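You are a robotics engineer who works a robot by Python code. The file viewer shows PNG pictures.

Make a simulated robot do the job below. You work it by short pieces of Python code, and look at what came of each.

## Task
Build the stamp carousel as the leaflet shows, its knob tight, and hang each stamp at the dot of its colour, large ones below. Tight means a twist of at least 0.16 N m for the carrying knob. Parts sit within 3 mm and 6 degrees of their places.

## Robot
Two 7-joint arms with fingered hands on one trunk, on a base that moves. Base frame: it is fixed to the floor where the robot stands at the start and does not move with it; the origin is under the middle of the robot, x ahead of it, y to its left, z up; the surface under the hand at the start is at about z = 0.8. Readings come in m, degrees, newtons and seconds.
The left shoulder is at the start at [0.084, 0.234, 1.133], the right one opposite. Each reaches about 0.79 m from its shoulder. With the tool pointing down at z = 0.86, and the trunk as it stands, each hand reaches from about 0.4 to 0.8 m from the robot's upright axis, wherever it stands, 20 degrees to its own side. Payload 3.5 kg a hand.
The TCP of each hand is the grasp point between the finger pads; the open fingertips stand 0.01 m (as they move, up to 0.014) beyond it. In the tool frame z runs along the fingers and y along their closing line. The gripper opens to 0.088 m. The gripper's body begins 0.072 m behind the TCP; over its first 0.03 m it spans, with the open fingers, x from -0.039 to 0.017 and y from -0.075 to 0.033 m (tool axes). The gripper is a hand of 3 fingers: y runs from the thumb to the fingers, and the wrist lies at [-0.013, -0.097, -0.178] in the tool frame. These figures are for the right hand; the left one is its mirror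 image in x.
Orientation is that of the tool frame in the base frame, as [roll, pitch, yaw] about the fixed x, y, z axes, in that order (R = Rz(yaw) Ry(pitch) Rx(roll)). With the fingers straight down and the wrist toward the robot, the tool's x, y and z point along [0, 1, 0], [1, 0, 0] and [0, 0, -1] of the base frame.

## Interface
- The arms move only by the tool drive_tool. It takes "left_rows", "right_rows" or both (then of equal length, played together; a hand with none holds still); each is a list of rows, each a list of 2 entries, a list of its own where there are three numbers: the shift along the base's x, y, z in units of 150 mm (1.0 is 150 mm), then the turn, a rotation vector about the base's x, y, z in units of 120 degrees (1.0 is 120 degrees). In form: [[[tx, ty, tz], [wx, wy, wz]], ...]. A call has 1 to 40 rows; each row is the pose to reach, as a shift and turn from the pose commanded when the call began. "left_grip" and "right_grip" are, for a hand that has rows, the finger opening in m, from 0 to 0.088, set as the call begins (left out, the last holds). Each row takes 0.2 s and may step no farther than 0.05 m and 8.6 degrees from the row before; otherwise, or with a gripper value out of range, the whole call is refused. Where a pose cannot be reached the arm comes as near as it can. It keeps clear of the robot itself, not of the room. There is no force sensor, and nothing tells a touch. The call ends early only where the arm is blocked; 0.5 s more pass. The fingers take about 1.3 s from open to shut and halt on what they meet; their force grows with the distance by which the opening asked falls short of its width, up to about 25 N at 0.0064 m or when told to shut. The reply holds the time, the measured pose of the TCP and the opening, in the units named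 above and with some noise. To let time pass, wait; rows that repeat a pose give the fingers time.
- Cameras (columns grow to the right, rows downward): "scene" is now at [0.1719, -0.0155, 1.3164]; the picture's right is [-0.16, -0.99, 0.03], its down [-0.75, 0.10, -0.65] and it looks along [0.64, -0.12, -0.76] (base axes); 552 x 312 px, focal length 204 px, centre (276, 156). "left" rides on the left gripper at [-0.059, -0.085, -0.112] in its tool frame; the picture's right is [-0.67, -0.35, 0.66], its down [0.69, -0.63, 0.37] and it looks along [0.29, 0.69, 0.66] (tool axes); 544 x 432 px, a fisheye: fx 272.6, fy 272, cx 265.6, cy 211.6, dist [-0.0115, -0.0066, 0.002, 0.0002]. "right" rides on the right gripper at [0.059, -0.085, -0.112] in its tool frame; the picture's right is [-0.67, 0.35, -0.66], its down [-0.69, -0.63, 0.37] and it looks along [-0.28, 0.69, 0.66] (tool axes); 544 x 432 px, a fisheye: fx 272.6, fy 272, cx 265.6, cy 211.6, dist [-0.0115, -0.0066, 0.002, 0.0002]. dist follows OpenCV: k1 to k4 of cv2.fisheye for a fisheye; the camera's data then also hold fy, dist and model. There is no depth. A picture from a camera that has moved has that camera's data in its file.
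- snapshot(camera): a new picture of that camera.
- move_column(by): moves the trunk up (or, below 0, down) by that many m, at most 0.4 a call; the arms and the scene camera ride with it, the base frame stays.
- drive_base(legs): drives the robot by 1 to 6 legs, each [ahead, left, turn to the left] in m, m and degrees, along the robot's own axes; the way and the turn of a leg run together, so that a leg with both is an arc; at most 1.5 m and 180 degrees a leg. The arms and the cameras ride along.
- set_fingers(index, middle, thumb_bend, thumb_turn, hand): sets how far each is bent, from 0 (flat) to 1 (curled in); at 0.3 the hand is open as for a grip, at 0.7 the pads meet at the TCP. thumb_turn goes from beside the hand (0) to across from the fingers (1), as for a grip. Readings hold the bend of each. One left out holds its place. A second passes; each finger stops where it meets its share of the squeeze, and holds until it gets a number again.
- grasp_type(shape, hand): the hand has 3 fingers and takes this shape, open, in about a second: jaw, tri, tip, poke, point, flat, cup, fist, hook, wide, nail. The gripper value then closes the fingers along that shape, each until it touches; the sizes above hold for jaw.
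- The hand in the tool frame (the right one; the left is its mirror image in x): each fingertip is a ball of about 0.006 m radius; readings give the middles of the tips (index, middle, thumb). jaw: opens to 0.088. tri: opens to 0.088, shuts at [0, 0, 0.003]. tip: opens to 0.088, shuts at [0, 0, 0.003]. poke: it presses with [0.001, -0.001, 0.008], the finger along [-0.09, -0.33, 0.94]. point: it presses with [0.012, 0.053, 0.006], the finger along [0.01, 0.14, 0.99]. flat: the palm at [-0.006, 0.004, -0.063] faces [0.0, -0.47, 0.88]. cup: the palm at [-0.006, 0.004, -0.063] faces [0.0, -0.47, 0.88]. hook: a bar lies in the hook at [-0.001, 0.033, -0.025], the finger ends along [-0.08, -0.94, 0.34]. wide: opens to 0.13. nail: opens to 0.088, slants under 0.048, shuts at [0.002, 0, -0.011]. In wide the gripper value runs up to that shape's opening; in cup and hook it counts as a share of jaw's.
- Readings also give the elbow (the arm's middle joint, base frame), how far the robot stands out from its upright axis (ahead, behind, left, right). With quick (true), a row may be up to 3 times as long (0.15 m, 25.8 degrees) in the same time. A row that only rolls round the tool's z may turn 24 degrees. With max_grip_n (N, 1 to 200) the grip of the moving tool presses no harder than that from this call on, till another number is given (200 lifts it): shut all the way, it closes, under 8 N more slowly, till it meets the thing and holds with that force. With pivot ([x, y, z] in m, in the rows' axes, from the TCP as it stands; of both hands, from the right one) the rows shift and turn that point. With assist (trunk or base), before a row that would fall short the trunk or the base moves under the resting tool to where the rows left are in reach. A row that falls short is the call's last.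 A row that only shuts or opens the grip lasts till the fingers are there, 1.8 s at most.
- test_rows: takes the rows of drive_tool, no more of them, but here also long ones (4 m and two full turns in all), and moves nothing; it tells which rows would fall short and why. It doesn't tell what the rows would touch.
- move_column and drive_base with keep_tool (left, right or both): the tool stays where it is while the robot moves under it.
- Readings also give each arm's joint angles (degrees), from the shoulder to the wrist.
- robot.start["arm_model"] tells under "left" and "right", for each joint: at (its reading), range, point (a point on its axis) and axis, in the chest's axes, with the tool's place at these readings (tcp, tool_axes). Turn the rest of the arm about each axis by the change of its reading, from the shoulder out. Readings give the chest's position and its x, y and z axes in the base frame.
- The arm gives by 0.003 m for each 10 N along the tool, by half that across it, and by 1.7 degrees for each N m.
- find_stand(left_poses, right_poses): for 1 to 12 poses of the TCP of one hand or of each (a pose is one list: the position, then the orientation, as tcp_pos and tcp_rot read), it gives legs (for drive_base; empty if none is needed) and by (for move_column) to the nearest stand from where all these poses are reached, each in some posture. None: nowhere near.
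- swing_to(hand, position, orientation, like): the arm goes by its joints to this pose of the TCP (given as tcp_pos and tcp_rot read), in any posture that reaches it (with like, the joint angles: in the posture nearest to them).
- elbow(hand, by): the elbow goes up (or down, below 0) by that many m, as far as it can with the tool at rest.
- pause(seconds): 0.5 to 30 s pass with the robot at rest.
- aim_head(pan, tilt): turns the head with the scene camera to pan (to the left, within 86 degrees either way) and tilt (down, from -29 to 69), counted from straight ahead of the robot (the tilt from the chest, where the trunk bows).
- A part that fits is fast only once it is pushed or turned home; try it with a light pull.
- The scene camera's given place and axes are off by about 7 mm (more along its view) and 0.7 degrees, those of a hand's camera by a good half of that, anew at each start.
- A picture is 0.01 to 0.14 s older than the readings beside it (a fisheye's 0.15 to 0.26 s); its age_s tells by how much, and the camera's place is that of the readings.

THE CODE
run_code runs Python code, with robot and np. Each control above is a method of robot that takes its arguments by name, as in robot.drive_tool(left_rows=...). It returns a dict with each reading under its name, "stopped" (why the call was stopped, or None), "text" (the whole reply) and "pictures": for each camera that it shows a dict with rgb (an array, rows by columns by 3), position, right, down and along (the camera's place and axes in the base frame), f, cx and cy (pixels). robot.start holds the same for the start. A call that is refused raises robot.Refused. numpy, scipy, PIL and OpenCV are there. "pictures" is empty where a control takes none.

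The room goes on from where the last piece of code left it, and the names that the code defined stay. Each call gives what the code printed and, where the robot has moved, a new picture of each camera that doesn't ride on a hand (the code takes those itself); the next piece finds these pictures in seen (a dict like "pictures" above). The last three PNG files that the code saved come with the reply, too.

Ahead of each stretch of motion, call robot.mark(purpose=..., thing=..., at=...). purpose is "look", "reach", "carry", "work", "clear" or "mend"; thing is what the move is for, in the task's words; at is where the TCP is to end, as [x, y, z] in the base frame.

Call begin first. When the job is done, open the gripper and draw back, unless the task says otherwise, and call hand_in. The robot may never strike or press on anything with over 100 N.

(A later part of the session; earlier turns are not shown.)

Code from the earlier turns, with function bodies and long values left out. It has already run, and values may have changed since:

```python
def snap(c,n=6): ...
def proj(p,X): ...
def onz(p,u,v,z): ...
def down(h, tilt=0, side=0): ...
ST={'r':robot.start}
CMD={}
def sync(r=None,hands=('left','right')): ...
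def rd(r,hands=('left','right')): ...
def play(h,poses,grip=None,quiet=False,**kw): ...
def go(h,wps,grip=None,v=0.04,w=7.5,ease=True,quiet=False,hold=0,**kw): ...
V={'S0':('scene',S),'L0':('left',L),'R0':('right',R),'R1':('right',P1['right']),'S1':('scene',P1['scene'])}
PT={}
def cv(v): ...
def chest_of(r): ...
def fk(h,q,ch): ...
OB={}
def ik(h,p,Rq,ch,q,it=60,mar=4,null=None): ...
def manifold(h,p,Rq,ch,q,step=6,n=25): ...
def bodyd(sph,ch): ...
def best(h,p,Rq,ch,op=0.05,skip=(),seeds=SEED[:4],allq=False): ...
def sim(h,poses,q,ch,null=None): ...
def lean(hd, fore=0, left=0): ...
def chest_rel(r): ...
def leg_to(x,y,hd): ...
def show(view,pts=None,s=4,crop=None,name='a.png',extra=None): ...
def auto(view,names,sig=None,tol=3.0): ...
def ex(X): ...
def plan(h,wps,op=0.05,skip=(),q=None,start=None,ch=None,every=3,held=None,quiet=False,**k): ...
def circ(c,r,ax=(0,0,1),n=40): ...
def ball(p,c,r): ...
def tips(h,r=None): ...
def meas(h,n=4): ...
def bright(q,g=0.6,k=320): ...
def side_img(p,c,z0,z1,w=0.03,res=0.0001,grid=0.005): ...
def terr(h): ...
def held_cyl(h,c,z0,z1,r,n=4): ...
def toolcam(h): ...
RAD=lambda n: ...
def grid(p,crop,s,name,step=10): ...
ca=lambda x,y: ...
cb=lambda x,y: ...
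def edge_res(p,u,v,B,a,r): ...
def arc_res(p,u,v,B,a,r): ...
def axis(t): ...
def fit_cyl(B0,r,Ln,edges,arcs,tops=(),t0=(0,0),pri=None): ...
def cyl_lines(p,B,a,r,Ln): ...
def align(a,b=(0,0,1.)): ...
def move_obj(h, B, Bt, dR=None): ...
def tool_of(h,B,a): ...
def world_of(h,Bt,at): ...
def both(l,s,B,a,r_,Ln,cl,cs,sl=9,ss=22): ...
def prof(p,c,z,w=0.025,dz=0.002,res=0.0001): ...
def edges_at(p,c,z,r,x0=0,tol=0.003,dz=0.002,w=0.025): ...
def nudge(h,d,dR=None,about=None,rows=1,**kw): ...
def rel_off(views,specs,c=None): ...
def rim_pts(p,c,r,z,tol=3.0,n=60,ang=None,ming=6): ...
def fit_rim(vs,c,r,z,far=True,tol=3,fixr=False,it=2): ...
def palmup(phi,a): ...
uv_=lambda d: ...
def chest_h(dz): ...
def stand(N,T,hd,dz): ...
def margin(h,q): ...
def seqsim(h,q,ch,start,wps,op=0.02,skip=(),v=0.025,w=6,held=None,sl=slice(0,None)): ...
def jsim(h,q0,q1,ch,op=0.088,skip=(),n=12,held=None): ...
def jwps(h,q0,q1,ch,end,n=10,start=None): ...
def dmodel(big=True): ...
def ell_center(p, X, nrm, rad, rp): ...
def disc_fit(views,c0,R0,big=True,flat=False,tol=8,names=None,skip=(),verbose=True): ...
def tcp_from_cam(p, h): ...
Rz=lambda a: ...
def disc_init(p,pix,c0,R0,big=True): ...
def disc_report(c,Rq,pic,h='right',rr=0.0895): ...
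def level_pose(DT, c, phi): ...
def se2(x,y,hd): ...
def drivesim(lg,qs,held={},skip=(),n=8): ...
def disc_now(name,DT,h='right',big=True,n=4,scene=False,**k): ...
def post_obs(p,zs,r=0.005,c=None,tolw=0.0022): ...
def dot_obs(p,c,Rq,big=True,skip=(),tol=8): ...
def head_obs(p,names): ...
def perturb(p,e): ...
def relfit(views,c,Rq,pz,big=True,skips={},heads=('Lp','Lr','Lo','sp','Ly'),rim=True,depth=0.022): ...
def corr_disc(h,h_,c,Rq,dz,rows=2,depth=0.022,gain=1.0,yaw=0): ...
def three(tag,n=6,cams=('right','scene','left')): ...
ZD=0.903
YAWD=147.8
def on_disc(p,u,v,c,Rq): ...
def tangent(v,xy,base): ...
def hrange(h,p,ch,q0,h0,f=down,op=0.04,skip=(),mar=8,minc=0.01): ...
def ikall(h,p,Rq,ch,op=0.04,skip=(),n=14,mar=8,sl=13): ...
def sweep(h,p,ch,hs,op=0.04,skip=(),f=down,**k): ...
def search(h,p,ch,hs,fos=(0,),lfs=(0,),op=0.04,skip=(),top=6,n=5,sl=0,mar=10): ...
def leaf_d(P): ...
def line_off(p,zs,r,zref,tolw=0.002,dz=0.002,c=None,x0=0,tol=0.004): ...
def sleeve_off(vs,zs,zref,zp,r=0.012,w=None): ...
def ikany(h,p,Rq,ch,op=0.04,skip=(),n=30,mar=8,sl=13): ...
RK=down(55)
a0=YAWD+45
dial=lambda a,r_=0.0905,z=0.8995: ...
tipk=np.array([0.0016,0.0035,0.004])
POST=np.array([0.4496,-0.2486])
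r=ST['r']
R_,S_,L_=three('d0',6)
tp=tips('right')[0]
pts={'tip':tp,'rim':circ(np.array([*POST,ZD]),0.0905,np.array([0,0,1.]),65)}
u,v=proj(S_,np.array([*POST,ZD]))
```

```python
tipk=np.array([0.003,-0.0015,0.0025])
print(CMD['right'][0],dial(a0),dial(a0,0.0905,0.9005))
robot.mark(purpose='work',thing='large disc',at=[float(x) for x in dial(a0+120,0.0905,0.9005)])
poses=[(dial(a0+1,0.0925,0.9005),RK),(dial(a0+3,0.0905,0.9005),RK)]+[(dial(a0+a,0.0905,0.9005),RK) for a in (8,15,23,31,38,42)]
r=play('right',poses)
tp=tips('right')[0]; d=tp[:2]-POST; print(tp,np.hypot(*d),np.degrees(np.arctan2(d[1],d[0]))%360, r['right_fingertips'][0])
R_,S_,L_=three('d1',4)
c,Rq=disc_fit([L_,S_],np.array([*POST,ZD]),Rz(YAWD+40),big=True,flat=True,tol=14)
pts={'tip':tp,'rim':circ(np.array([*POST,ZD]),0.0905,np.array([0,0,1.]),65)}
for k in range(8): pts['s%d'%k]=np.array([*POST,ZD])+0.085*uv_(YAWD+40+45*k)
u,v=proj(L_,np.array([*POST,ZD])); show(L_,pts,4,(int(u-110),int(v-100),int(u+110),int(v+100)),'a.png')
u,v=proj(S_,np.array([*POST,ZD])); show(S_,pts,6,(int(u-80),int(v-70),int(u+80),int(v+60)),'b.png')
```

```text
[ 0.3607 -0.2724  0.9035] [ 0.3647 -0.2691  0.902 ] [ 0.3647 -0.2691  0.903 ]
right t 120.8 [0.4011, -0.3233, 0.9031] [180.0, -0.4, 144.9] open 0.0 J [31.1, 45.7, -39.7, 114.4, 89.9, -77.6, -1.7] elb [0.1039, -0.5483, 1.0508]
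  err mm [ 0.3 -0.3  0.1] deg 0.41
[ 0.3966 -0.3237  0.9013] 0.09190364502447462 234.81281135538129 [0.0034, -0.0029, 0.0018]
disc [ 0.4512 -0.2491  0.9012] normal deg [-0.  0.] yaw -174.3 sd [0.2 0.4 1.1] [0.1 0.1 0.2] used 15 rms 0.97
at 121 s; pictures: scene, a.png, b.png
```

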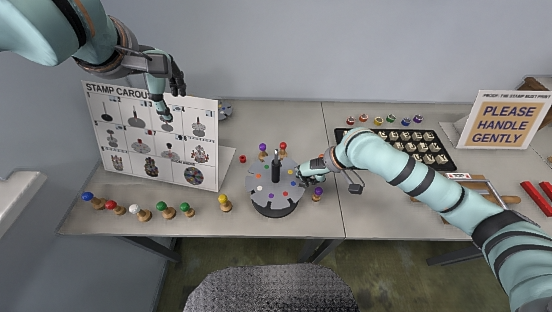

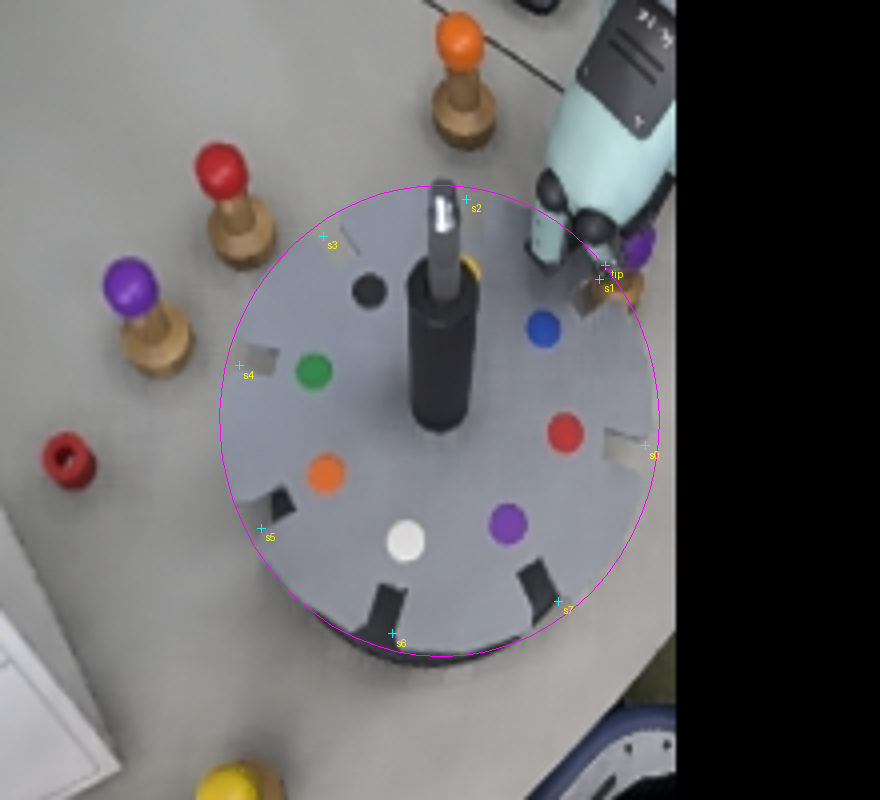

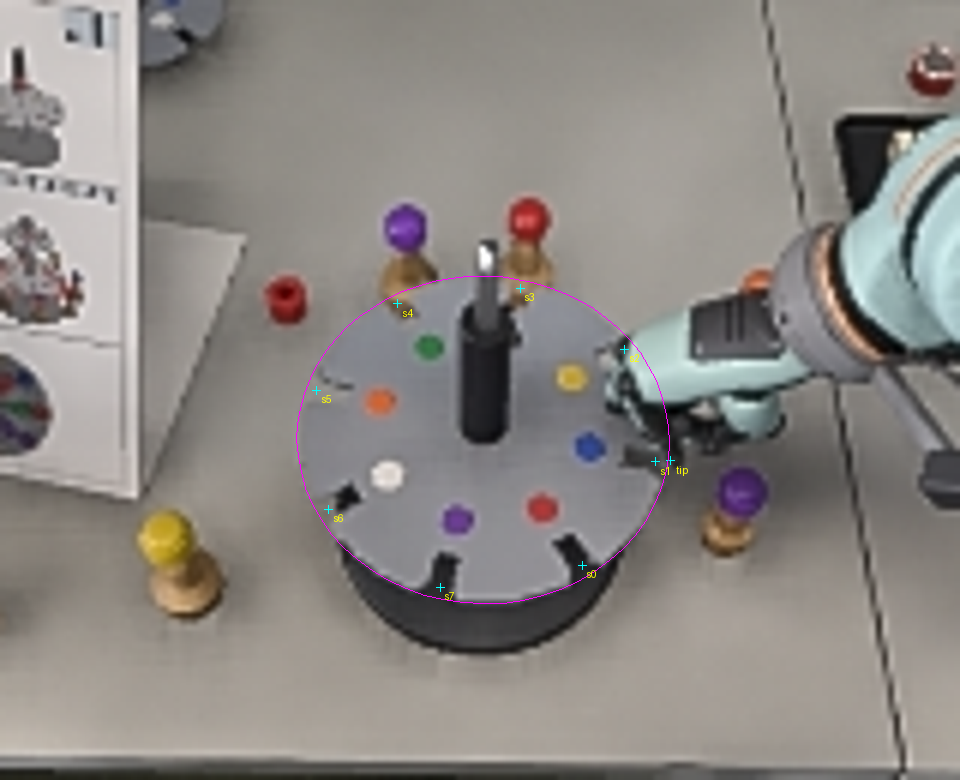

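```python
q,w_,f_=plan('right',[(dial(a0+a,0.0905,0.9005),RK) for a in (55,70,85,100,112,124)],op=0.0,skip=('disc','dL','d_L','Ldisc'),every=4)
print(w_,f_,list(OB))
```

```text
0 [ 0.413 -0.33   0.903]  [ 33  45 -39 111  91 -78  -4] elbz 1.05 [(-9, 'D', 0), (36, 'sp', 2)] arm (71, 'slL', 13) body 158
4 [ 0.469 -0.338  0.903]  [ 40  39 -40  97  95 -78 -10] elbz 1.06 [(-9, 'D', 0), (47, 'slL', 6)] arm (73, 'slL', 13) body 185
8 [ 0.519 -0.311  0.903]  [ 47  31 -42  85  93 -78 -11] elbz 1.06 [(-9, 'D', 0), (39, 'Lr', 1)] arm (69, 'slL', 13) body 172
(-9, 'D', 0) False ['Lp', 'Lr', 'Ly', 'Lg', 'Lw', 'Lb', 'sg', 'sr', 'sp', 'sy', 'Lo', 'Lk', 'sw', 'sb', 'slS', 'knob', 'slL', 'red', 'D', 'd', 'post', 'base']
at 121 s; pictures: none, as the robot has not moved
```

```python
poses=[(dial(a0+a,0.0900,0.9005),RK) for a in (47,55,65,76,87,98,108,116,121,124)]
r=play('right',poses)
tp=tips('right')[0]; d=tp[:2]-POST; print(tp,np.hypot(*d),np.degrees(np.arctan2(d[1],d[0]))%360, r['right_fingertips'][0])
R_,S_,L_=three('d2',4)
c,Rq=disc_fit([L_,S_],np.array([*POST,ZD]),Rz(YAWD+120),big=True,flat=True,tol=14)
pts={'tip':tp,'rim':circ(np.array([*POST,ZD]),0.0905,np.array([0,0,1.]),65)}
for k in range(8): pts['s%d'%k]=np.array([*POST,ZD])+0.085*uv_(YAWD+120+45*k)
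u,v=proj(L_,np.array([*POST,ZD])); show(L_,pts,4,(int(u-110),int(v-100),int(u+110),int(v+100)),'a.png')
u,v=proj(S_,np.array([*POST,ZD])); show(S_,pts,6,(int(u-80),int(v-70),int(u+80),int(v+60)),'b.png')
show(R_,{'red':PT['red'] if 'red' in PT else np.array([0.6234,-0.1962,0.821])},2,None,'c.png')
```

```text
right t 123.1 [0.5176, -0.309, 0.9033] [-179.9, -0.4, 144.9] open 0.0 J [46.9, 31.6, -42.9, 86.7, 93.1, -77.6, -10.3] elb [0.1989, -0.4983, 1.0631]
  err mm [-0.9  1.7  0.3] deg 0.42
[ 0.5131 -0.3094  0.9015] 0.0879511316510349 316.25570877284684 [0.0034, -0.0029, 0.0018]
disc [ 0.4503 -0.2485  0.9024] normal deg [-0.  0.] yaw -92.7 sd [0.2 0.3 0.9] [0.1 0.1 0.2] used 16 rms 0.34
at 123 s; pictures: scene, a.png, b.png, c.png
```

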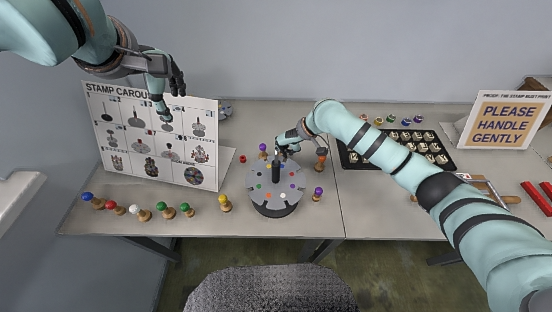

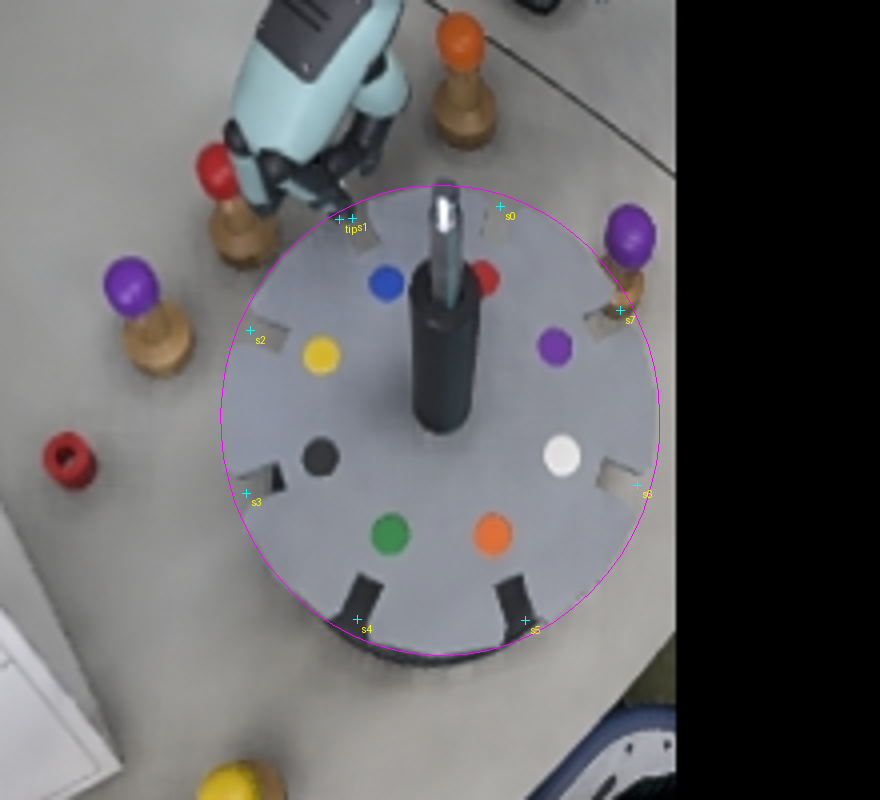

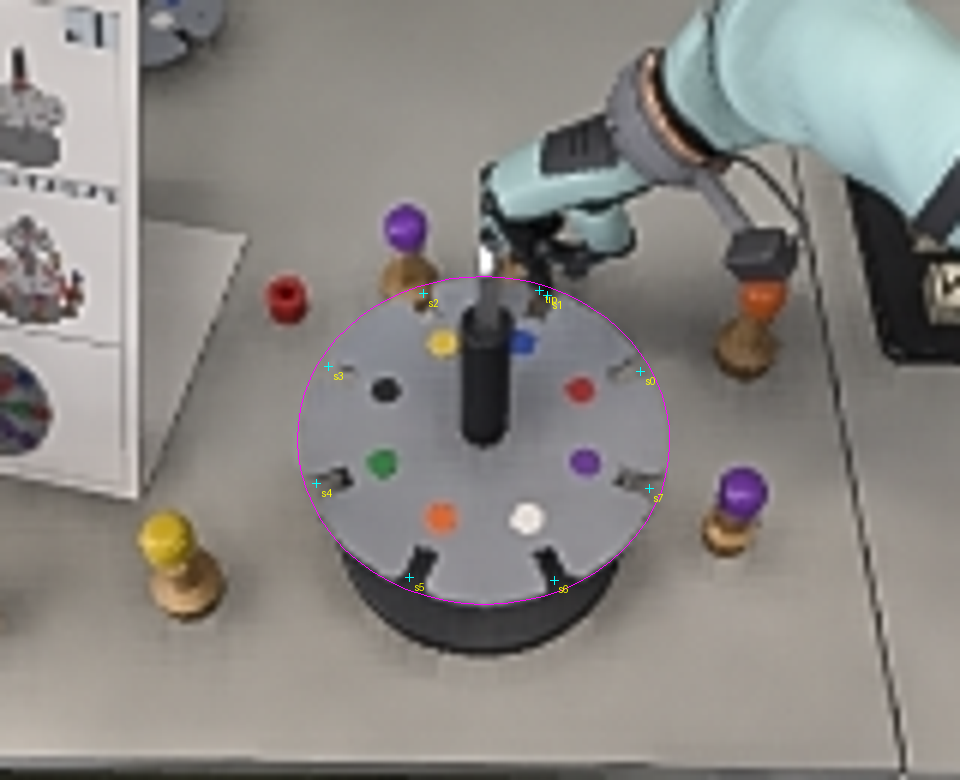

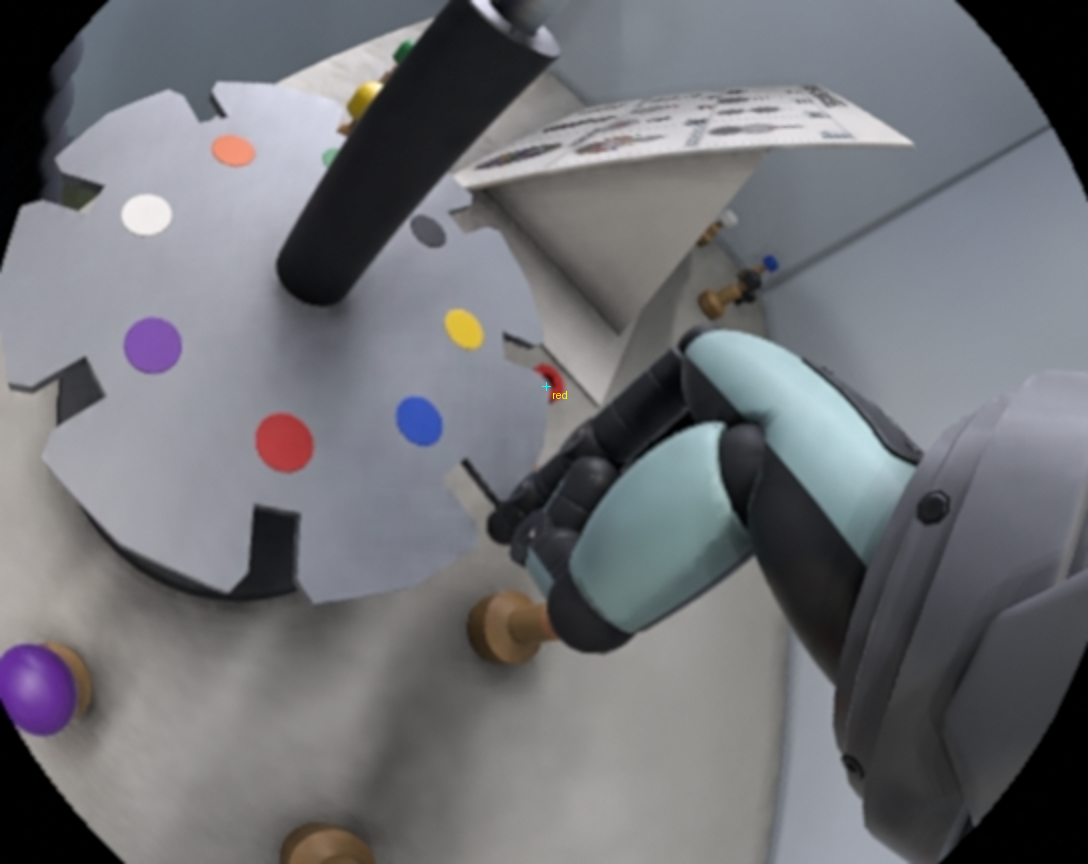

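```python
YAWD=-92.7
RC=np.array([0.6234,-0.1962,0.815])
p0=CMD['right'][0]
for hd in (30,40,55,70):
    for lf in (0,):
        wps=[(p0+[0.004,-0.004,0.02],RK),(p0+[0.01,0.0,0.06],RK),(RC+[0,0,0.12],down(hd)),(RC,down(hd))]
        q,w_,f_=plan('right',wps,op=0.036,skip=('red','D'),every=40); print(hd,w_,f_)
ch=chest_of(ST['r'])
for x in search('right',RC,ch,range(0,130,10),(0,),(0,),op=0.036,skip=('red',),top=10): print(x)
```

```text
0 [ 0.521 -0.313  0.917]  [ 48  32 -42  86  95 -79 -10] elbz 1.07 [(45, 'Lr', 1), (56, 'Lp', 1)] arm (74, 'slL', 13) body 177
22 [ 0.623 -0.196  0.815]  [ 58   2 -52  44  63 -49   5] elbz 1.07 [(-15, 'post', 29), (-13, 'slL', 29)] arm (-15, 'post', 29) body 92
30 (-15, 'post', 29) False
0 [ 0.521 -0.313  0.917]  [ 48  32 -42  86  95 -79 -10] elbz 1.07 [(45, 'Lr', 1), (56, 'Lp', 1)] arm (74, 'slL', 13) body 177
22 [ 0.623 -0.196  0.815]  [ 60   0 -49  37  75 -51 -16] elbz 1.07 [(-6, 'post', 29), (-5, 'slL', 29)] arm (-6, 'post', 29) body 93
40 (-6, 'post', 29) False
0 [ 0.521 -0.313  0.917]  [ 48  32 -42  86  95 -79 -10] elbz 1.07 [(45, 'Lr', 1), (56, 'Lp', 1)] arm (74, 'slL', 13) body 177
22 [ 0.623 -0.196  0.815] FAIL [ 69  -8 -42  11  96 -56 -52] elbz 1.12 [(-14, 'post', 28), (7, 'table', 2)] arm (-14, 'post', 28) body 95
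55 (-14, 'post', 28) True
0 [ 0.521 -0.313  0.917]  [ 48  32 -42  86  95 -79 -10] elbz 1.07 [(45, 'Lr', 1), (56, 'Lp', 1)] arm (74, 'slL', 13) body 177
18 [ 0.623 -0.196  0.873] FAIL [ 76  -6 -41  11 105 -72 -58] elbz 1.15 [(18, 'post', 28), (24, 'Lp', 5)] arm (18, 'post', 28) body 107
19 [ 0.623 -0.196  0.858] FAIL [ 77  -9 -39   4 106 -70 -64] elbz 1.15 [(8, 'post', 28), (21, 'Lp', 5)] arm (8, 'post', 28) body 101
20 [ 0.623 -0.196  0.844] FAIL [ 74  -9 -40   6 105 -69 -63] elbz 1.14 [(-3, 'post', 28), (19, 'Lp', 8)] arm (-3, 'post', 28) body 99
21 [ 0.623 -0.196  0.829] FAIL [ 73  -9 -41   6 105 -68 -65] elbz 1.13 [(-12, 'post', 28), (17, 'table', 1)] arm (-12, 'post', 28) body 96
22 [ 0.623 -0.196  0.815] FAIL [ 71  -9 -43   6 106 -66 -66] elbz 1.12 [(-17, 'post', 28), (2, 'table', 1)] arm (-17, 'post', 28) body 93
70 (-17, 'post', 28) True
(1, 'post', 40, 0, 0, [74, 5, -94, 38, 116, -31, -18])
(0, 'post', 50, 0, 0, [72, 0, -85, 25, 128, -43, -42])
(-6, 'post', 30, 0, 0, [74, 7, -94, 45, 91, -29, 13])
(-17, 'post', 20, 0, 0, [73, 8, -92, 49, 71, -34, 40])
(-29, 'post', 10, 0, 0, [72, 7, -89, 51, 60, -42, 60])
(-34, 'post', 0, 0, 0, [91, -2, -131, 50, 75, -27, 94])
at 123 s; pictures: none, as the robot has not moved
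```

```python
import time
t0=time.time()
for dz in (0.11,0.06,0.0):
    ch=stand(0.113,-0.037,-21.7,dz)
    print('dz',dz)
    for x in search('right',RC+[0,0,0.002],ch,range(30,100,15),(0,10),(0,-10,10),op=0.036,skip=('red',),top=6,n=3): print(x)
print(time.time()-t0)
```

```text
dz 0.11
(8, 'table', 45, 0, 0, [74, 6, -92, 37, 120, -35, -26])
(6, 'table', 30, 0, -10, [73, 7, -89, 38, 116, -33, -8])
(-3, 'post', 30, 0, 0, [75, 9, -94, 48, 87, -30, 17])
(-1, 'D', 60, 0, 10, [76, 7, -96, 40, 126, -31, -46])
(0, 'Lp', 45, 10, -10, [63, 3, -59, 29, 116, -46, -43])
(-3, 'post', 75, 0, 10, [72, -3, -76, 17, 132, -54, -74])
dz 0.06
(8, 'table', 30, 0, 0, [78, 18, -85, 65, 75, -41, 33])
(8, 'table', 45, 0, 0, [79, 17, -85, 58, 99, -39, -2])
(8, 'table', 60, 0, 0, [85, 13, -96, 48, 137, -41, -40])
(8, 'table', 75, 0, 0, [78, 4, -72, 29, 131, -67, -54])
(6, 'table', 30, 0, -10, [89, 17, -106, 59, 117, -23, 8])
(6, 'table', 45, 0, -10, [82, 14, -93, 47, 133, -41, -22])
dz 0.0
(8, 'table', 30, 0, 0, [113, 19, -122, 78, 83, -16, 55])
(8, 'table', 45, 0, 0, [105, 22, -112, 73, 117, -22, 2])
(8, 'table', 60, 0, 0, [98, 22, -102, 66, 136, -36, -30])
(8, 'table', 75, 0, 0, [96, 18, -99, 55, 153, -51, -51])
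(8, 'table', 90, 0, 0, [74, -2, -20, 38, 94, -105, -45])
(6, 'table', 30, 0, -10, [106, 23, -115, 74, 118, -17, 19])
7.112961769104004
at 123 s; pictures: none, as the robot has not moved
```

```python
ch0=chest_of(ST['r'])
pA=p0+[0.012,0.0,0.075]
qA,w_,f_=plan('right',[(p0+[0.004,-0.004,0.02],RK),(pA,RK)],op=0.036,skip=('red','D'),every=40)
for ddz in (-0.05,-0.08):
  ch=stand(0.113,-0.037,-21.7,0.11+ddz); print(ch[0],ch0[0])
  for hd in (45,55):
    pB=np.array([*RC[:2],0.99]); 
    qB,w_,f_=plan('right',[(pB,down(hd))],op=0.036,skip=('red',),q=qA,start=(pA,RK),quiet=True); print('B',w_,np.round(qB))
    qC,w_,f_=plan('right',[(RC+[0,0,0.002],down(hd))],op=0.036,skip=('red',),q=qB,start=(pB+[0,0,ddz],down(hd)),ch=ch,every=40); print(ddz,hd,w_,f_)
```

```text
0 [ 0.521 -0.313  0.915]  [ 48  32 -42  86  95 -79 -10] elbz 1.07 [(44, 'Lr', 1), (55, 'Lp', 1)] arm (74, 'slL', 13) body 177
5 [ 0.531 -0.311  0.978]  [ 55  34 -42  89 100 -84  -3] elbz 1.10 [(78, 'post', 9), (78, 'slL', 3)] arm (87, 'post', 13) body 189
[ 0.0946 -0.0848  1.1818] [ 0.0782 -0.0758  1.2333]
B (1, 'leaf', 6) [ 69.  13. -47.  64.  86. -76.   7.]
0 [ 0.623 -0.196  0.926]  [ 69  15 -47  71  84 -77  11] elbz 1.06 [(18, 'leaf', 9), (37, 'post', 29)] arm (37, 'post', 29) body 144
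8 [ 0.623 -0.196  0.817]  [ 62   9 -50  58  76 -63  -3] elbz 1.02 [(8, 'table', 2), (9, 'slL', 29)] arm (9, 'slL', 29) body 119
-0.05 45 (8, 'table', 2) False
B (-1, 'leaf', 6) [ 71.  11. -45.  58.  94. -79.  -7.]
0 [ 0.623 -0.196  0.926]  [ 71  14 -46  65  92 -79  -3] elbz 1.07 [(17, 'leaf', 9), (45, 'post', 17)] arm (38, 'leaf', 13) body 143
8 [ 0.623 -0.196  0.817]  [ 64   7 -47  51  86 -66 -19] elbz 1.03 [(8, 'table', 2), (11, 'D', 17)] arm (11, 'D', 17) body 117
-0.05 55 (8, 'table', 2) False
[ 0.1027 -0.088   1.1511] [ 0.0782 -0.0758  1.2333]
B (1, 'leaf', 6) [ 69.  13. -47.  64.  86. -76.   7.]
0 [ 0.623 -0.196  0.897]  [ 70  16 -47  74  83 -78  14] elbz 1.03 [(30, 'leaf', 9), (30, 'post', 29)] arm (30, 'post', 29) body 148
6 [ 0.623 -0.196  0.817]  [ 64  12 -49  66  77 -68   4] elbz 0.99 [(8, 'table', 2), (11, 'D', 17)] arm (11, 'D', 17) body 131
-0.08 45 (8, 'table', 2) False
B (-1, 'leaf', 6) [ 71.  11. -45.  58.  94. -79.  -7.]
0 [ 0.623 -0.196  0.897]  [ 71  15 -46  69  91 -79   0] elbz 1.03 [(28, 'leaf', 9), (33, 'Lp', 2)] arm (39, 'post', 29) body 147
6 [ 0.623 -0.196  0.817]  [ 65  11 -47  61  86 -71 -11] elbz 1.00 [(8, 'table', 2), (11, 'D', 17)] arm (11, 'D', 17) body 130
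-0.08 55 (8, 'table', 2) False
at 123 s; pictures: none, as the robot has not moved
```

```python
ddz=-0.06
ch=stand(0.113,-0.037,-21.7,0.11+ddz)
pA=p0+[0.012,0.0,0.085]; pA2=pA+[0,0,ddz]
q1,ok=ik('right',pA2,RK,ch,qA); print(np.round(q1),fk('right',q1,ch)[2][3])
M=manifold('right',pA2,RK,ch,q1,step=6,n=8)
for qq in sorted(M,key=lambda q:fk('right',q,ch)[2][3][2]):
    ez=fk('right',qq,ch)[2][3][2]
    if ez<fk('right',q1,ch)[2][3][2]-0.001 or ez>1.16: continue
    o=[]
    for hd in (30,37,45):
        qC,w_,f_=plan('right',[(RC+[-0.012,-0.012,0.095],down(hd)),(RC+[0,0,0.045],down(hd)),(RC+[0,0,0.002],down(hd))],op=0.036,skip=('red','table'),q=qq,start=(pA2,RK),ch=ch,quiet=True); o.append((hd,w_,f_,np.round(qC).astype(int).tolist()))
    print(round(ez,3),np.round(qq).astype(int),o)
```

```text
[ 57.  38. -41.  96. 100. -85.   3.] [ 0.2393 -0.5291  1.038 ]
1.038 [ 57  38 -41  96 100 -85   3] [(30, (-4, 'post', 17), np.False_, [61, 11, -52, 67, 62, -64, 24]), (37, (1, 'post', 17), np.False_, [61, 11, -51, 65, 69, -64, 12]), (45, (8, 'post', 17), np.False_, [62, 10, -49, 61, 76, -65, -1])]
1.05 [ 59  40 -44  96 101 -82   2] [(30, (-4, 'post', 17), np.False_, [63, 12, -56, 67, 64, -62, 25]), (37, (1, 'post', 17), np.False_, [63, 12, -54, 65, 70, -62, 13]), (45, (8, 'post', 17), np.False_, [64, 11, -52, 61, 78, -63, 0])]
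1.062 [ 61  42 -48  96 102 -78   2] [(30, (-4, 'post', 17), np.False_, [65, 14, -59, 67, 65, -60, 27]), (37, (1, 'post', 17), np.False_, [65, 13, -58, 65, 72, -60, 14]), (45, (8, 'post', 17), np.False_, [65, 12, -56, 61, 80, -60, 0])]
1.075 [ 64  44 -51  96 103 -74   1] [(30, (-4, 'post', 17), np.False_, [67, 15, -63, 67, 67, -58, 28]), (37, (1, 'post', 17), np.False_, [67, 14, -61, 65, 74, -57, 15]), (45, (8, 'post', 17), np.False_, [67, 13, -59, 61, 82, -58, 1])]
1.087 [ 66  45 -55  97 104 -71   0] [(30, (-4, 'post', 17), np.False_, [69, 16, -66, 67, 68, -56, 29]), (37, (1, 'post', 17), np.False_, [68, 15, -65, 65, 75, -55, 16]), (45, (8, 'post', 17), np.False_, [69, 14, -63, 61, 84, -56, 1])]
1.1 [ 68  47 -59  97 105 -67  -1] [(30, (-4, 'post', 17), np.False_, [71, 17, -70, 68, 70, -53, 31]), (37, (1, 'post', 17), np.False_, [70, 16, -68, 65, 77, -52, 17]), (45, (8, 'post', 17), np.False_, [70, 15, -66, 61, 86, -53, 1])]
1.112 [ 71  48 -63  97 106 -64  -2] [(30, (-4, 'post', 17), np.False_, [73, 18, -73, 68, 71, -51, 32]), (37, (1, 'post', 17), np.False_, [72, 17, -72, 65, 79, -50, 18]), (45, (8, 'post', 17), np.False_, [72, 16, -70, 61, 88, -51, 2])]
1.125 [ 73  49 -66  97 107 -61  -3] [(30, (-4, 'post', 17), np.False_, [75, 18, -77, 68, 72, -48, 33]), (37, (1, 'post', 17), np.False_, [75, 18, -76, 65, 80, -47, 18]), (45, (8, 'post', 17), np.False_, [74, 17, -73, 61, 90, -48, 2])]
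1.137 [ 76  50 -70  97 108 -57  -4] [(30, (-4, 'post', 17), np.False_, [77, 19, -81, 68, 74, -46, 34]), (37, (1, 'post', 17), np.False_, [77, 18, -79, 65, 82, -44, 19]), (45, (8, 'post', 17), np.False_, [76, 17, -77, 61, 92, -46, 2])]
at 123 s; pictures: none, as the robot has not moved
```

```python
qq=[q for q in M if abs(fk('right',q,ch)[2][3][2]-1.087)<0.003][0]
for hd in (45,50,55):
    wps=[(np.array([0.595,-0.275,0.93]),down(52)),(RC+[0,-0.006,0.09],down(hd)),(RC+[0,0,0.045],down(hd)),(RC+[0,0,0.002],down(hd))]
    qC,w_,f_=plan('right',wps,op=0.036,skip=('red','table'),q=qq,start=(pA2,RK),ch=ch,every=3); print(hd,w_)
```

```text
0 [ 0.543 -0.304  0.928]  [ 67  43 -56  94 104 -71   0] elbz 1.09 [(23, 'D', 0), (47, 'Lp', 1)] arm (67, 'post', 17) body 206
3 [ 0.581 -0.283  0.93 ]  [ 71  36 -57  84 102 -71   0] elbz 1.09 [(38, 'D', 2), (41, 'Lp', 0)] arm (47, 'post', 17) body 197
6 [ 0.604 -0.251  0.922]  [ 74  29 -58  78  98 -68   4] elbz 1.09 [(31, 'post', 17), (33, 'Lp', 2)] arm (31, 'post', 17) body 181
9 [ 0.619 -0.213  0.909]  [ 75  23 -61  73  92 -65  10] elbz 1.08 [(28, 'Lp', 2), (36, 'post', 17)] arm (36, 'post', 17) body 165
12 [ 0.623 -0.198  0.874]  [ 73  19 -62  69  87 -61   9] elbz 1.07 [(29, 'Lp', 5), (33, 'post', 29)] arm (33, 'post', 29) body 154
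15 [ 0.623 -0.196  0.831]  [ 70  16 -63  63  85 -57   3] elbz 1.05 [(22, 'Lp', 8), (24, 'leaf', 0)] arm (25, 'D', 17) body 144
16 [ 0.623 -0.196  0.817]  [ 69  15 -63  61  84 -55   1] elbz 1.04 [(11, 'D', 17), (15, 'leaf', 0)] arm (11, 'D', 17) body 140
45 (11, 'D', 17)
0 [ 0.543 -0.304  0.928]  [ 67  43 -56  94 104 -71   0] elbz 1.09 [(23, 'D', 0), (47, 'Lp', 1)] arm (67, 'post', 17) body 206
3 [ 0.581 -0.283  0.93 ]  [ 71  36 -57  84 102 -71   0] elbz 1.09 [(38, 'D', 2), (41, 'Lp', 0)] arm (47, 'post', 17) body 197
6 [ 0.604 -0.251  0.922]  [ 74  29 -58  77  99 -69   1] elbz 1.09 [(33, 'Lp', 2), (33, 'post', 17)] arm (33, 'post', 17) body 180
9 [ 0.619 -0.213  0.909]  [ 75  22 -60  71  96 -67   3] elbz 1.08 [(27, 'Lp', 2), (37, 'post', 17)] arm (37, 'post', 17) body 164
12 [ 0.623 -0.198  0.874]  [ 73  18 -61  66  92 -63   0] elbz 1.07 [(27, 'Lp', 5), (36, 'post', 29)] arm (36, 'post', 29) body 152
15 [ 0.623 -0.196  0.831]  [ 70  15 -62  60  90 -58  -5] elbz 1.05 [(20, 'Lp', 8), (24, 'leaf', 0)] arm (25, 'D', 17) body 142
16 [ 0.623 -0.196  0.817]  [ 69  14 -62  58  89 -57  -8] elbz 1.04 [(11, 'D', 17), (15, 'Lp', 11)] arm (11, 'D', 17) body 138
50 (11, 'D', 17)
0 [ 0.543 -0.304  0.928]  [ 67  43 -56  94 104 -71   0] elbz 1.09 [(23, 'D', 0), (47, 'Lp', 1)] arm (67, 'post', 17) body 206
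3 [ 0.581 -0.283  0.93 ]  [ 71  36 -57  84 102 -71   0] elbz 1.09 [(38, 'D', 2), (41, 'Lp', 0)] arm (47, 'post', 17) body 197
6 [ 0.604 -0.251  0.922]  [ 74  29 -58  76 101 -70  -1] elbz 1.09 [(33, 'Lp', 2), (36, 'post', 17)] arm (36, 'post', 17) body 180
9 [ 0.619 -0.213  0.909]  [ 75  21 -59  69  99 -68  -4] elbz 1.08 [(26, 'Lp', 2), (38, 'leaf', 9)] arm (39, 'post', 17) body 162
12 [ 0.623 -0.198  0.874]  [ 73  17 -60  63  97 -65  -8] elbz 1.07 [(26, 'Lp', 5), (37, 'slL', 17)] arm (37, 'slL', 17) body 150
15 [ 0.623 -0.196  0.831]  [ 70  14 -60  57  95 -61 -14] elbz 1.05 [(18, 'Lp', 8), (25, 'D', 17)] arm (25, 'D', 17) body 139
16 [ 0.623 -0.196  0.817]  [ 69  12 -60  55  94 -59 -16] elbz 1.04 [(11, 'D', 17), (13, 'Lp', 11)] arm (11, 'D', 17) body 135
55 (11, 'D', 17)
at 123 s; pictures: none, as the robot has not moved
```

```python
pA=p0+[0.016,0.0,0.105]
robot.mark(purpose='clear',thing='large disc',at=[float(x) for x in pA])
r=go('right',[(p0+[0.005,-0.005,0.016],RK,0.012),(pA,RK)])
robot.mark(purpose='reach',thing='red collar',at=[float(x) for x in RC])
r=robot.grasp_type(shape='jaw',hand='right'); ST['r']=r
r=robot.move_column(by=-0.08); ST['r']=r; sync(r); rd(r)
print(r['stopped'],r['trunk travel left (down, up)'])
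CMD['right']=(CMD['right'][0],RK)
hd=50
wps=[(np.array([0.595,-0.275,0.93]),down(52)),(RC+[0,-0.006,0.09],down(hd)),(RC+[0,0,0.045],down(hd)),(RC+[0,0,0.002],down(hd))]
qC,w_,f_=plan('right',wps,op=0.036,skip=('red','table'),every=3); print(hd,w_)
```

```text
right t 124.8 [0.5344, -0.3118, 1.0087] [180.0, -0.3, 144.9] open 0.0 J [58.1, 35.1, -40.9, 89.9, 103.5, -87.1, 0.8] elb [0.2337, -0.5121, 1.1153]
  err mm [-0.1 -1.1  0.7] deg 0.32
left t 127.3 [0.5121, -0.0772, 1.1128] [179.8, -0.1, 65.3] open 0.0498 J [112.4, 80.3, -72.6, 139.3, 113.3, -98.5, 114.0] elb [0.4749, 0.2608, 1.2927]
right t 127.3 [0.5342, -0.31, 0.9303] [180.0, -0.2, 144.9] open 0.0811 J [66.1, 44.2, -49.8, 97.7, 105.2, -77.2, 3.6] elb [0.2469, -0.5493, 1.0617]
None [-0.229, 0.226]
0 [ 0.546 -0.303  0.93 ]  [ 67  42 -50  94 105 -77   3] elbz 1.06 [(26, 'D', 2), (47, 'Lp', 1)] arm (66, 'post', 17) body 205
3 [ 0.583 -0.282  0.93 ]  [ 71  35 -52  84 103 -77   3] elbz 1.07 [(40, 'D', 2), (41, 'Lp', 0)] arm (47, 'post', 17) body 195
6 [ 0.605 -0.249  0.921]  [ 74  28 -53  78  99 -75   4] elbz 1.07 [(32, 'Lp', 2), (33, 'post', 17)] arm (33, 'post', 17) body 179
9 [ 0.62  -0.212  0.908]  [ 75  22 -55  73  95 -72   5] elbz 1.06 [(28, 'Lp', 2), (37, 'post', 17)] arm (37, 'post', 17) body 163
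12 [ 0.623 -0.198  0.873]  [ 73  18 -56  68  91 -68   3] elbz 1.05 [(27, 'Lp', 5), (36, 'post', 29)] arm (36, 'post', 29) body 153
15 [ 0.623 -0.196  0.831]  [ 70  15 -57  64  88 -64  -2] elbz 1.03 [(20, 'Lp', 8), (24, 'leaf', 0)] arm (25, 'D', 17) body 144
16 [ 0.623 -0.196  0.817]  [ 69  14 -57  62  87 -62  -5] elbz 1.02 [(11, 'D', 17), (15, 'Lp', 11)] arm (11, 'D', 17) body 140
50 (11, 'D', 17)
at 127 s; pictures: scene
```

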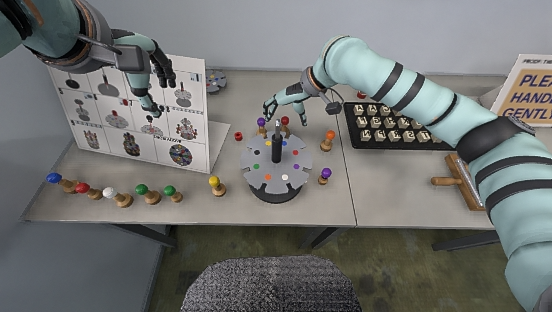

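```python
r=go('right',wps[:2]+[(RC+[0,0,0.035],down(hd))],grip=0.04,v=0.03)
R_,S_,L_=three('rc0',5)
tp=tips('right')
pts={'i':tp[0],'m':tp[1],'t':tp[2],'top':circ(np.array([*RC[:2],0.821]),0.012,np.array([0,0,1.]),33),'bot':circ(np.array([*RC[:2],0.802]),0.012,np.array([0,0,1.]),33)}
u,v=proj(L_,RC); show(L_,pts,6,(int(u-60),int(v-80),int(u+90),int(v+40)),'a.png')
u,v=proj(S_,RC); show(S_,pts,7,(int(u-40),int(v-60),int(u+90),int(v+40)),'b.png')
show(R_,pts,2,None,'c.png')
```

```text
right t 131.8 [0.6246, -0.1966, 0.8467] [-179.9, -0.1, 140.2] open 0.0398 J [71.2, 16.6, -57.0, 66.7, 89.1, -65.8, 0.5] elb [0.3189, -0.4242, 1.0327]
  err mm [ 1.2 -0.4 -3.3] deg 0.25
at 132 s; pictures: scene, a.png, b.png, c.png
```

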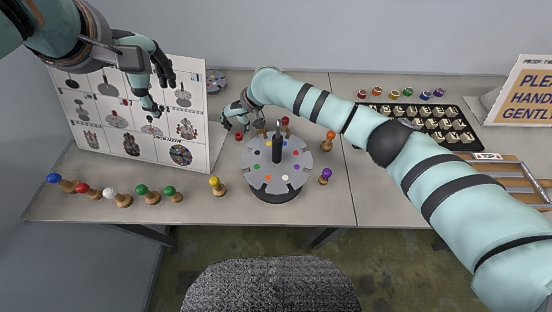

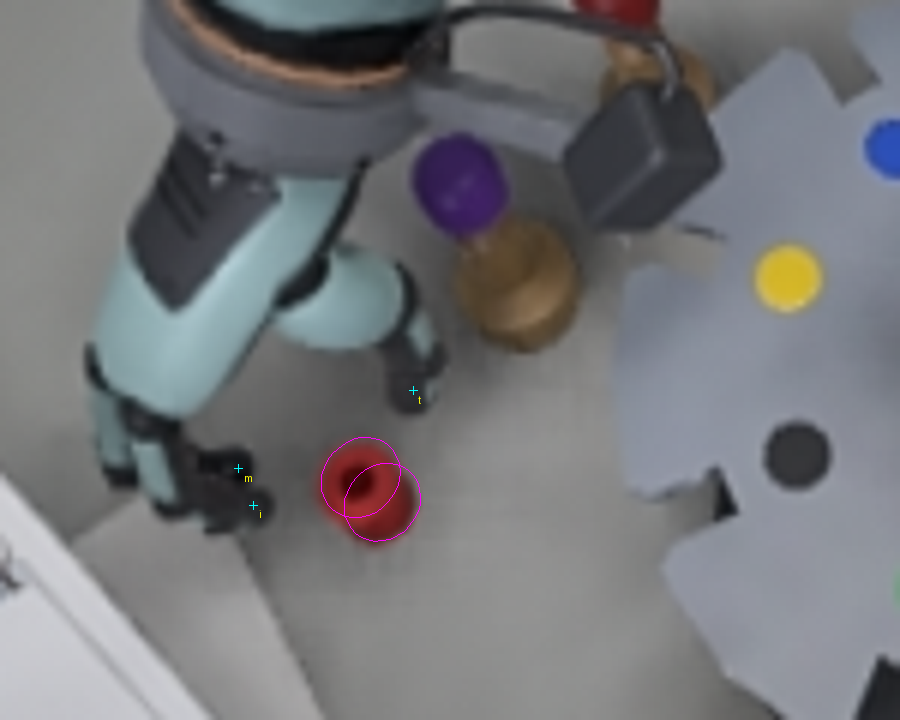

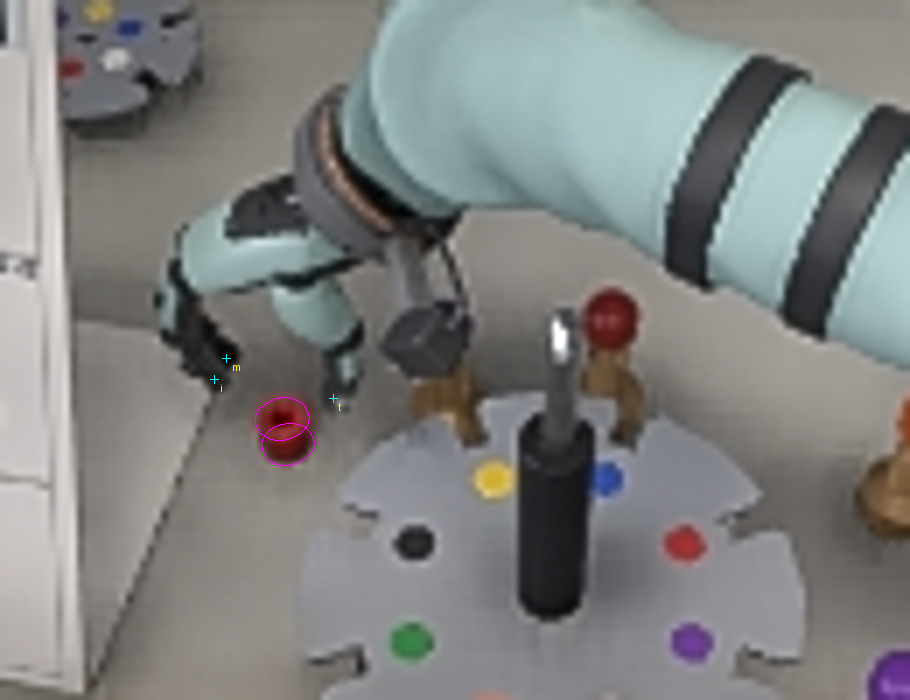

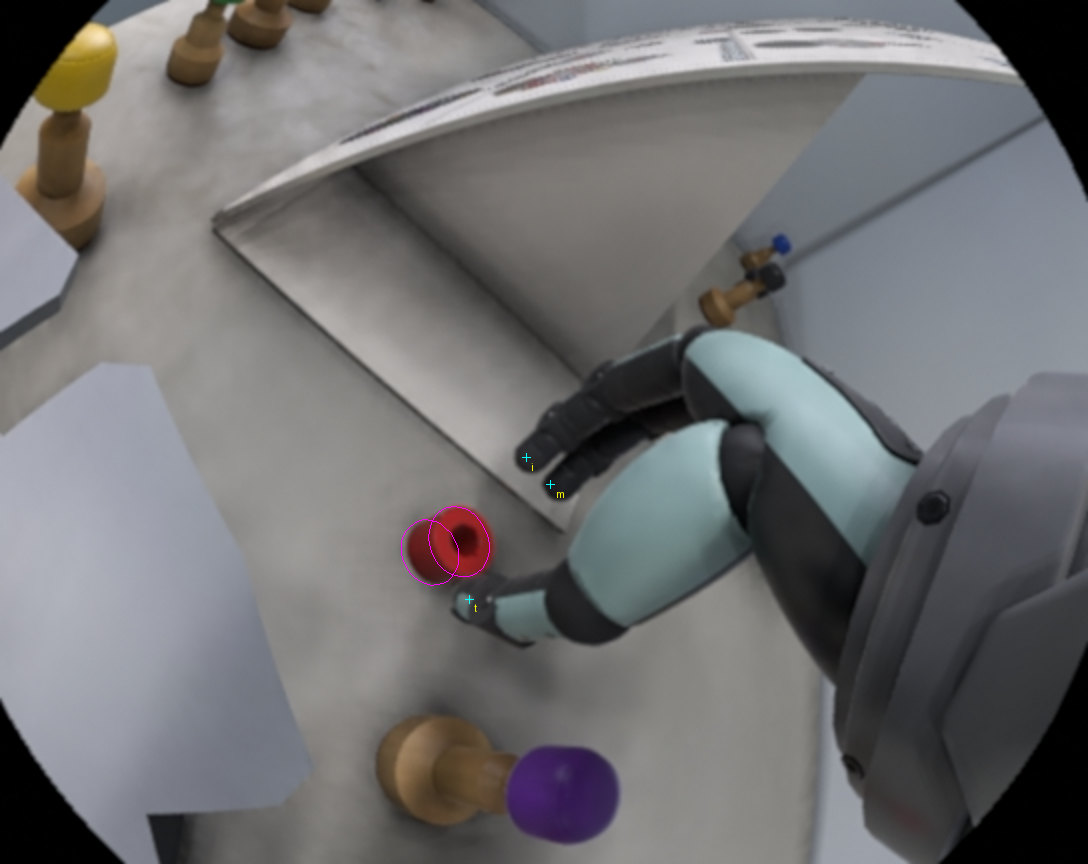

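```python
a=onz(R_,463.5/2-0.5,541/2-0.5,0.821); u,v=proj(L_,RC); b=onz(L_,int(u-60)+357/6-0.5,int(v-80)+483/6-0.5,0.821); print(a,b)
RCc=(a*0.7+b*0.3); 
Rq=down(hd); pg=np.array([RCc[0],RCc[1],0.8175])-Rq.apply([-0.0015,-0.0005,0])
e=np.array(ST['r']['right_tcp_pos'])-CMD['right'][0]; print(pg,e)
r=go('right',[(pg-[e[0]*0.5,e[1]*0.5,0],Rq,0.012)],hold=1)
print(tips('right'))
```

```text
[ 0.6248 -0.196   0.821 ] [ 0.6237 -0.1943  0.821 ]
[ 0.6236 -0.1942  0.8175] [ 0.0012 -0.0004 -0.0033]
right t 133.1 [0.6237, -0.1936, 0.8163] [-179.9, -0.1, 140.3] open 0.0398 J [68.9, 14.2, -57.5, 62.6, 87.1, -62.4, -3.8] elb [0.3197, -0.4168, 1.0192]
  err mm [ 0.7  0.4 -1.2] deg 0.33
[[ 0.6368 -0.1704  0.8136]
 [ 0.6467 -0.1788  0.8126]
 [ 0.6063 -0.2144  0.8138]]
at 133 s; pictures: scene
```

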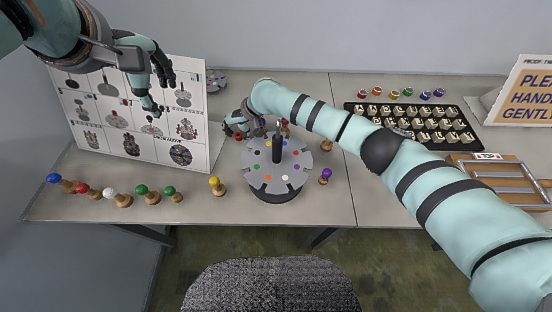

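```python
r=play('right',[CMD['right']],grip=0.0,max_grip_n=10)
R_,S_,L_=three('rc1',5)
tp=tips('right'); print(tp, r['right_fingertips'])
pts={'i':tp[0],'m':tp[1],'t':tp[2],'top':circ(np.array([*RCc[:2],0.821]),0.012,np.array([0,0,1.]),33),'bot':circ(np.array([*RCc[:2],0.802]),0.012,np.array([0,0,1.]),33)}
u,v=proj(L_,RC); show(L_,pts,8,(int(u-50),int(v-50),int(u+50),int(v+40)),'a.png')
u,v=proj(R_,RC); show(R_,pts,7,(int(u-60),int(v-60),int(u+60),int(v+60)),'c.png')
```

```text
right t 134.6 [0.6237, -0.1938, 0.8162] [-179.9, -0.1, 140.2] open 0.0185 J [68.9, 14.3, -57.5, 62.6, 87.1, -62.4, -3.8] elb [0.3197, -0.4168, 1.0192]
  err mm [ 0.7  0.2 -1.3] deg 0.25
[[ 0.6284 -0.1799  0.8135]
 [ 0.6396 -0.1895  0.8131]
 [ 0.612  -0.2053  0.8143]] [[0.0053, 0.0137, 0.0027], [-0.0095, 0.0135, 0.0031], [0.0016, -0.0163, 0.0019]]
at 135 s; pictures: scene, a.png, c.png
```

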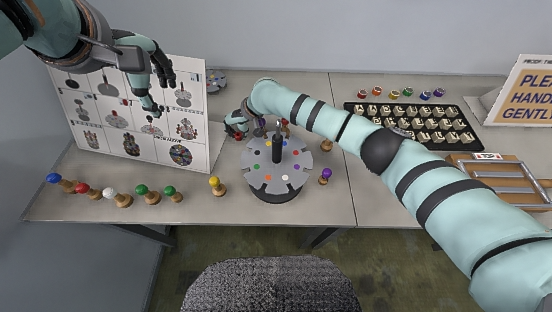

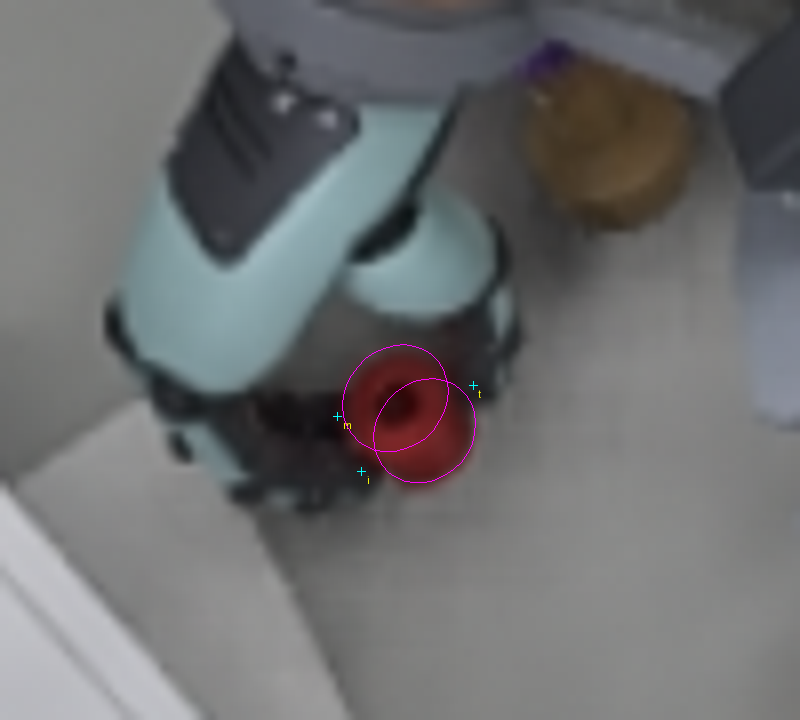

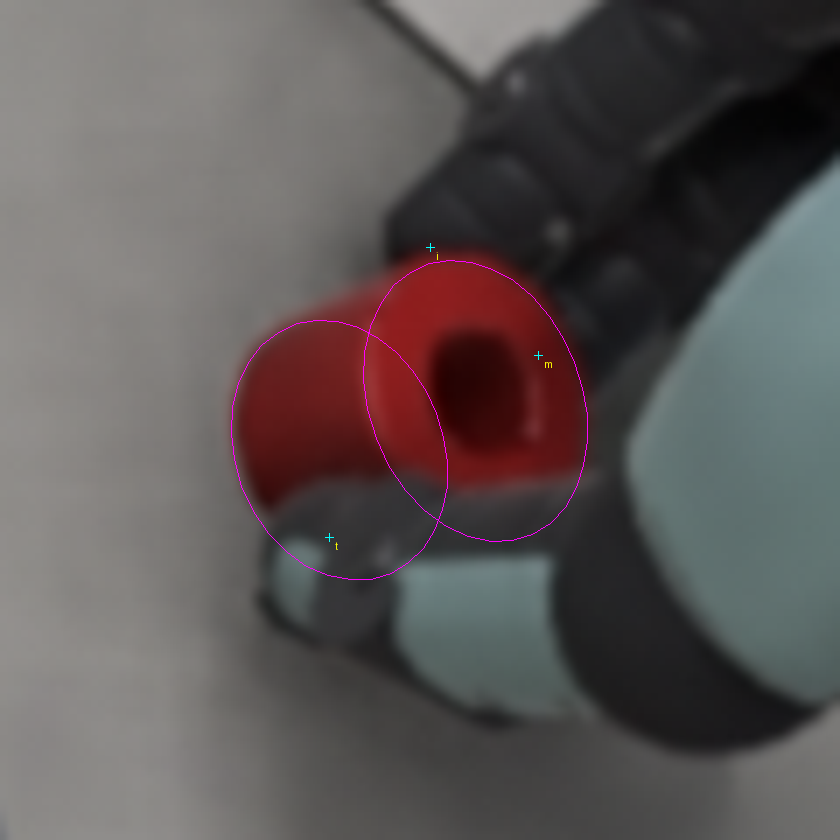

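```python
OB.pop('red',None)
chb=stand(0.17,0.29,-89,0.11)
qR=np.array(ST['r']['right_joint angles'])
for h0 in (-40,):
    for z in (1.03,1.08):
        res=ikall('right',[*POST,z],down(h0),chb,0.02,skip=('post','slL'),n=4)
        print(z,[(round(c*1000),n,np.round(q).astype(int).tolist()) for c,q,n in res[:3]])
        print(hrange('right',[*POST,z],chb,res[0][1],h0,op=0.02,skip=('post','slL')))
SD=np.array([0.907,-0.180,0.822])
for x in search('left',SD,chb,(-34,26,86),(0,),(0,),op=0.13,skip=('d','table'),top=6,n=5): print(x)
for x in search('left',np.array([*POST,1.015]),chb,(-180,-165,-150,-120,-90),(0,),(0,),op=0.13,skip=('post','slL'),top=6,n=5): print(x)
```

```text
1.03 [(149, 'body', [90, 17, -76, 87, 79, -70, 67]), (147, 'body', [85, 15, -70, 87, 77, -76, 65]), (147, 'body', [95, 18, -81, 87, 80, -64, 68])]
[(-135, [116, -12, -101, 49, 129, -112, 164]), (50, [93, -8, -55, 24, 141, -111, -55])]
1.08 [(148, 'body', [89, 16, -66, 88, 84, -81, 66]), (148, 'body', [94, 18, -72, 88, 86, -75, 66]), (146, 'body', [85, 14, -60, 88, 82, -87, 65])]
[(-140, [124, -12, -105, 45, 143, -115, 164]), (50, [96, -6, -47, 27, 140, -118, -46])]
(34, 'sy', 26, 0, 0, [68, 70, -117, 65, 101, -70, 155])
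(21, 'back', -34, 0, 0, [74, 81, -136, 82, 35, -29, 145])
(103, 'D', -180, 0, 0, [98, 67, -108, 102, 153, -47, -56])
(103, 'D', -165, 0, 0, [81, 72, -84, 109, 125, -48, -22])
(103, 'D', -150, 0, 0, [114, 67, -129, 115, 125, -15, -18])
(103, 'D', -120, 0, 0, [122, 62, -137, 124, 44, -26, 98])
(103, 'D', -90, 0, 0, [125, 53, -136, 128, 57, -51, 134])
at 135 s; pictures: none, as the robot has not moved
```

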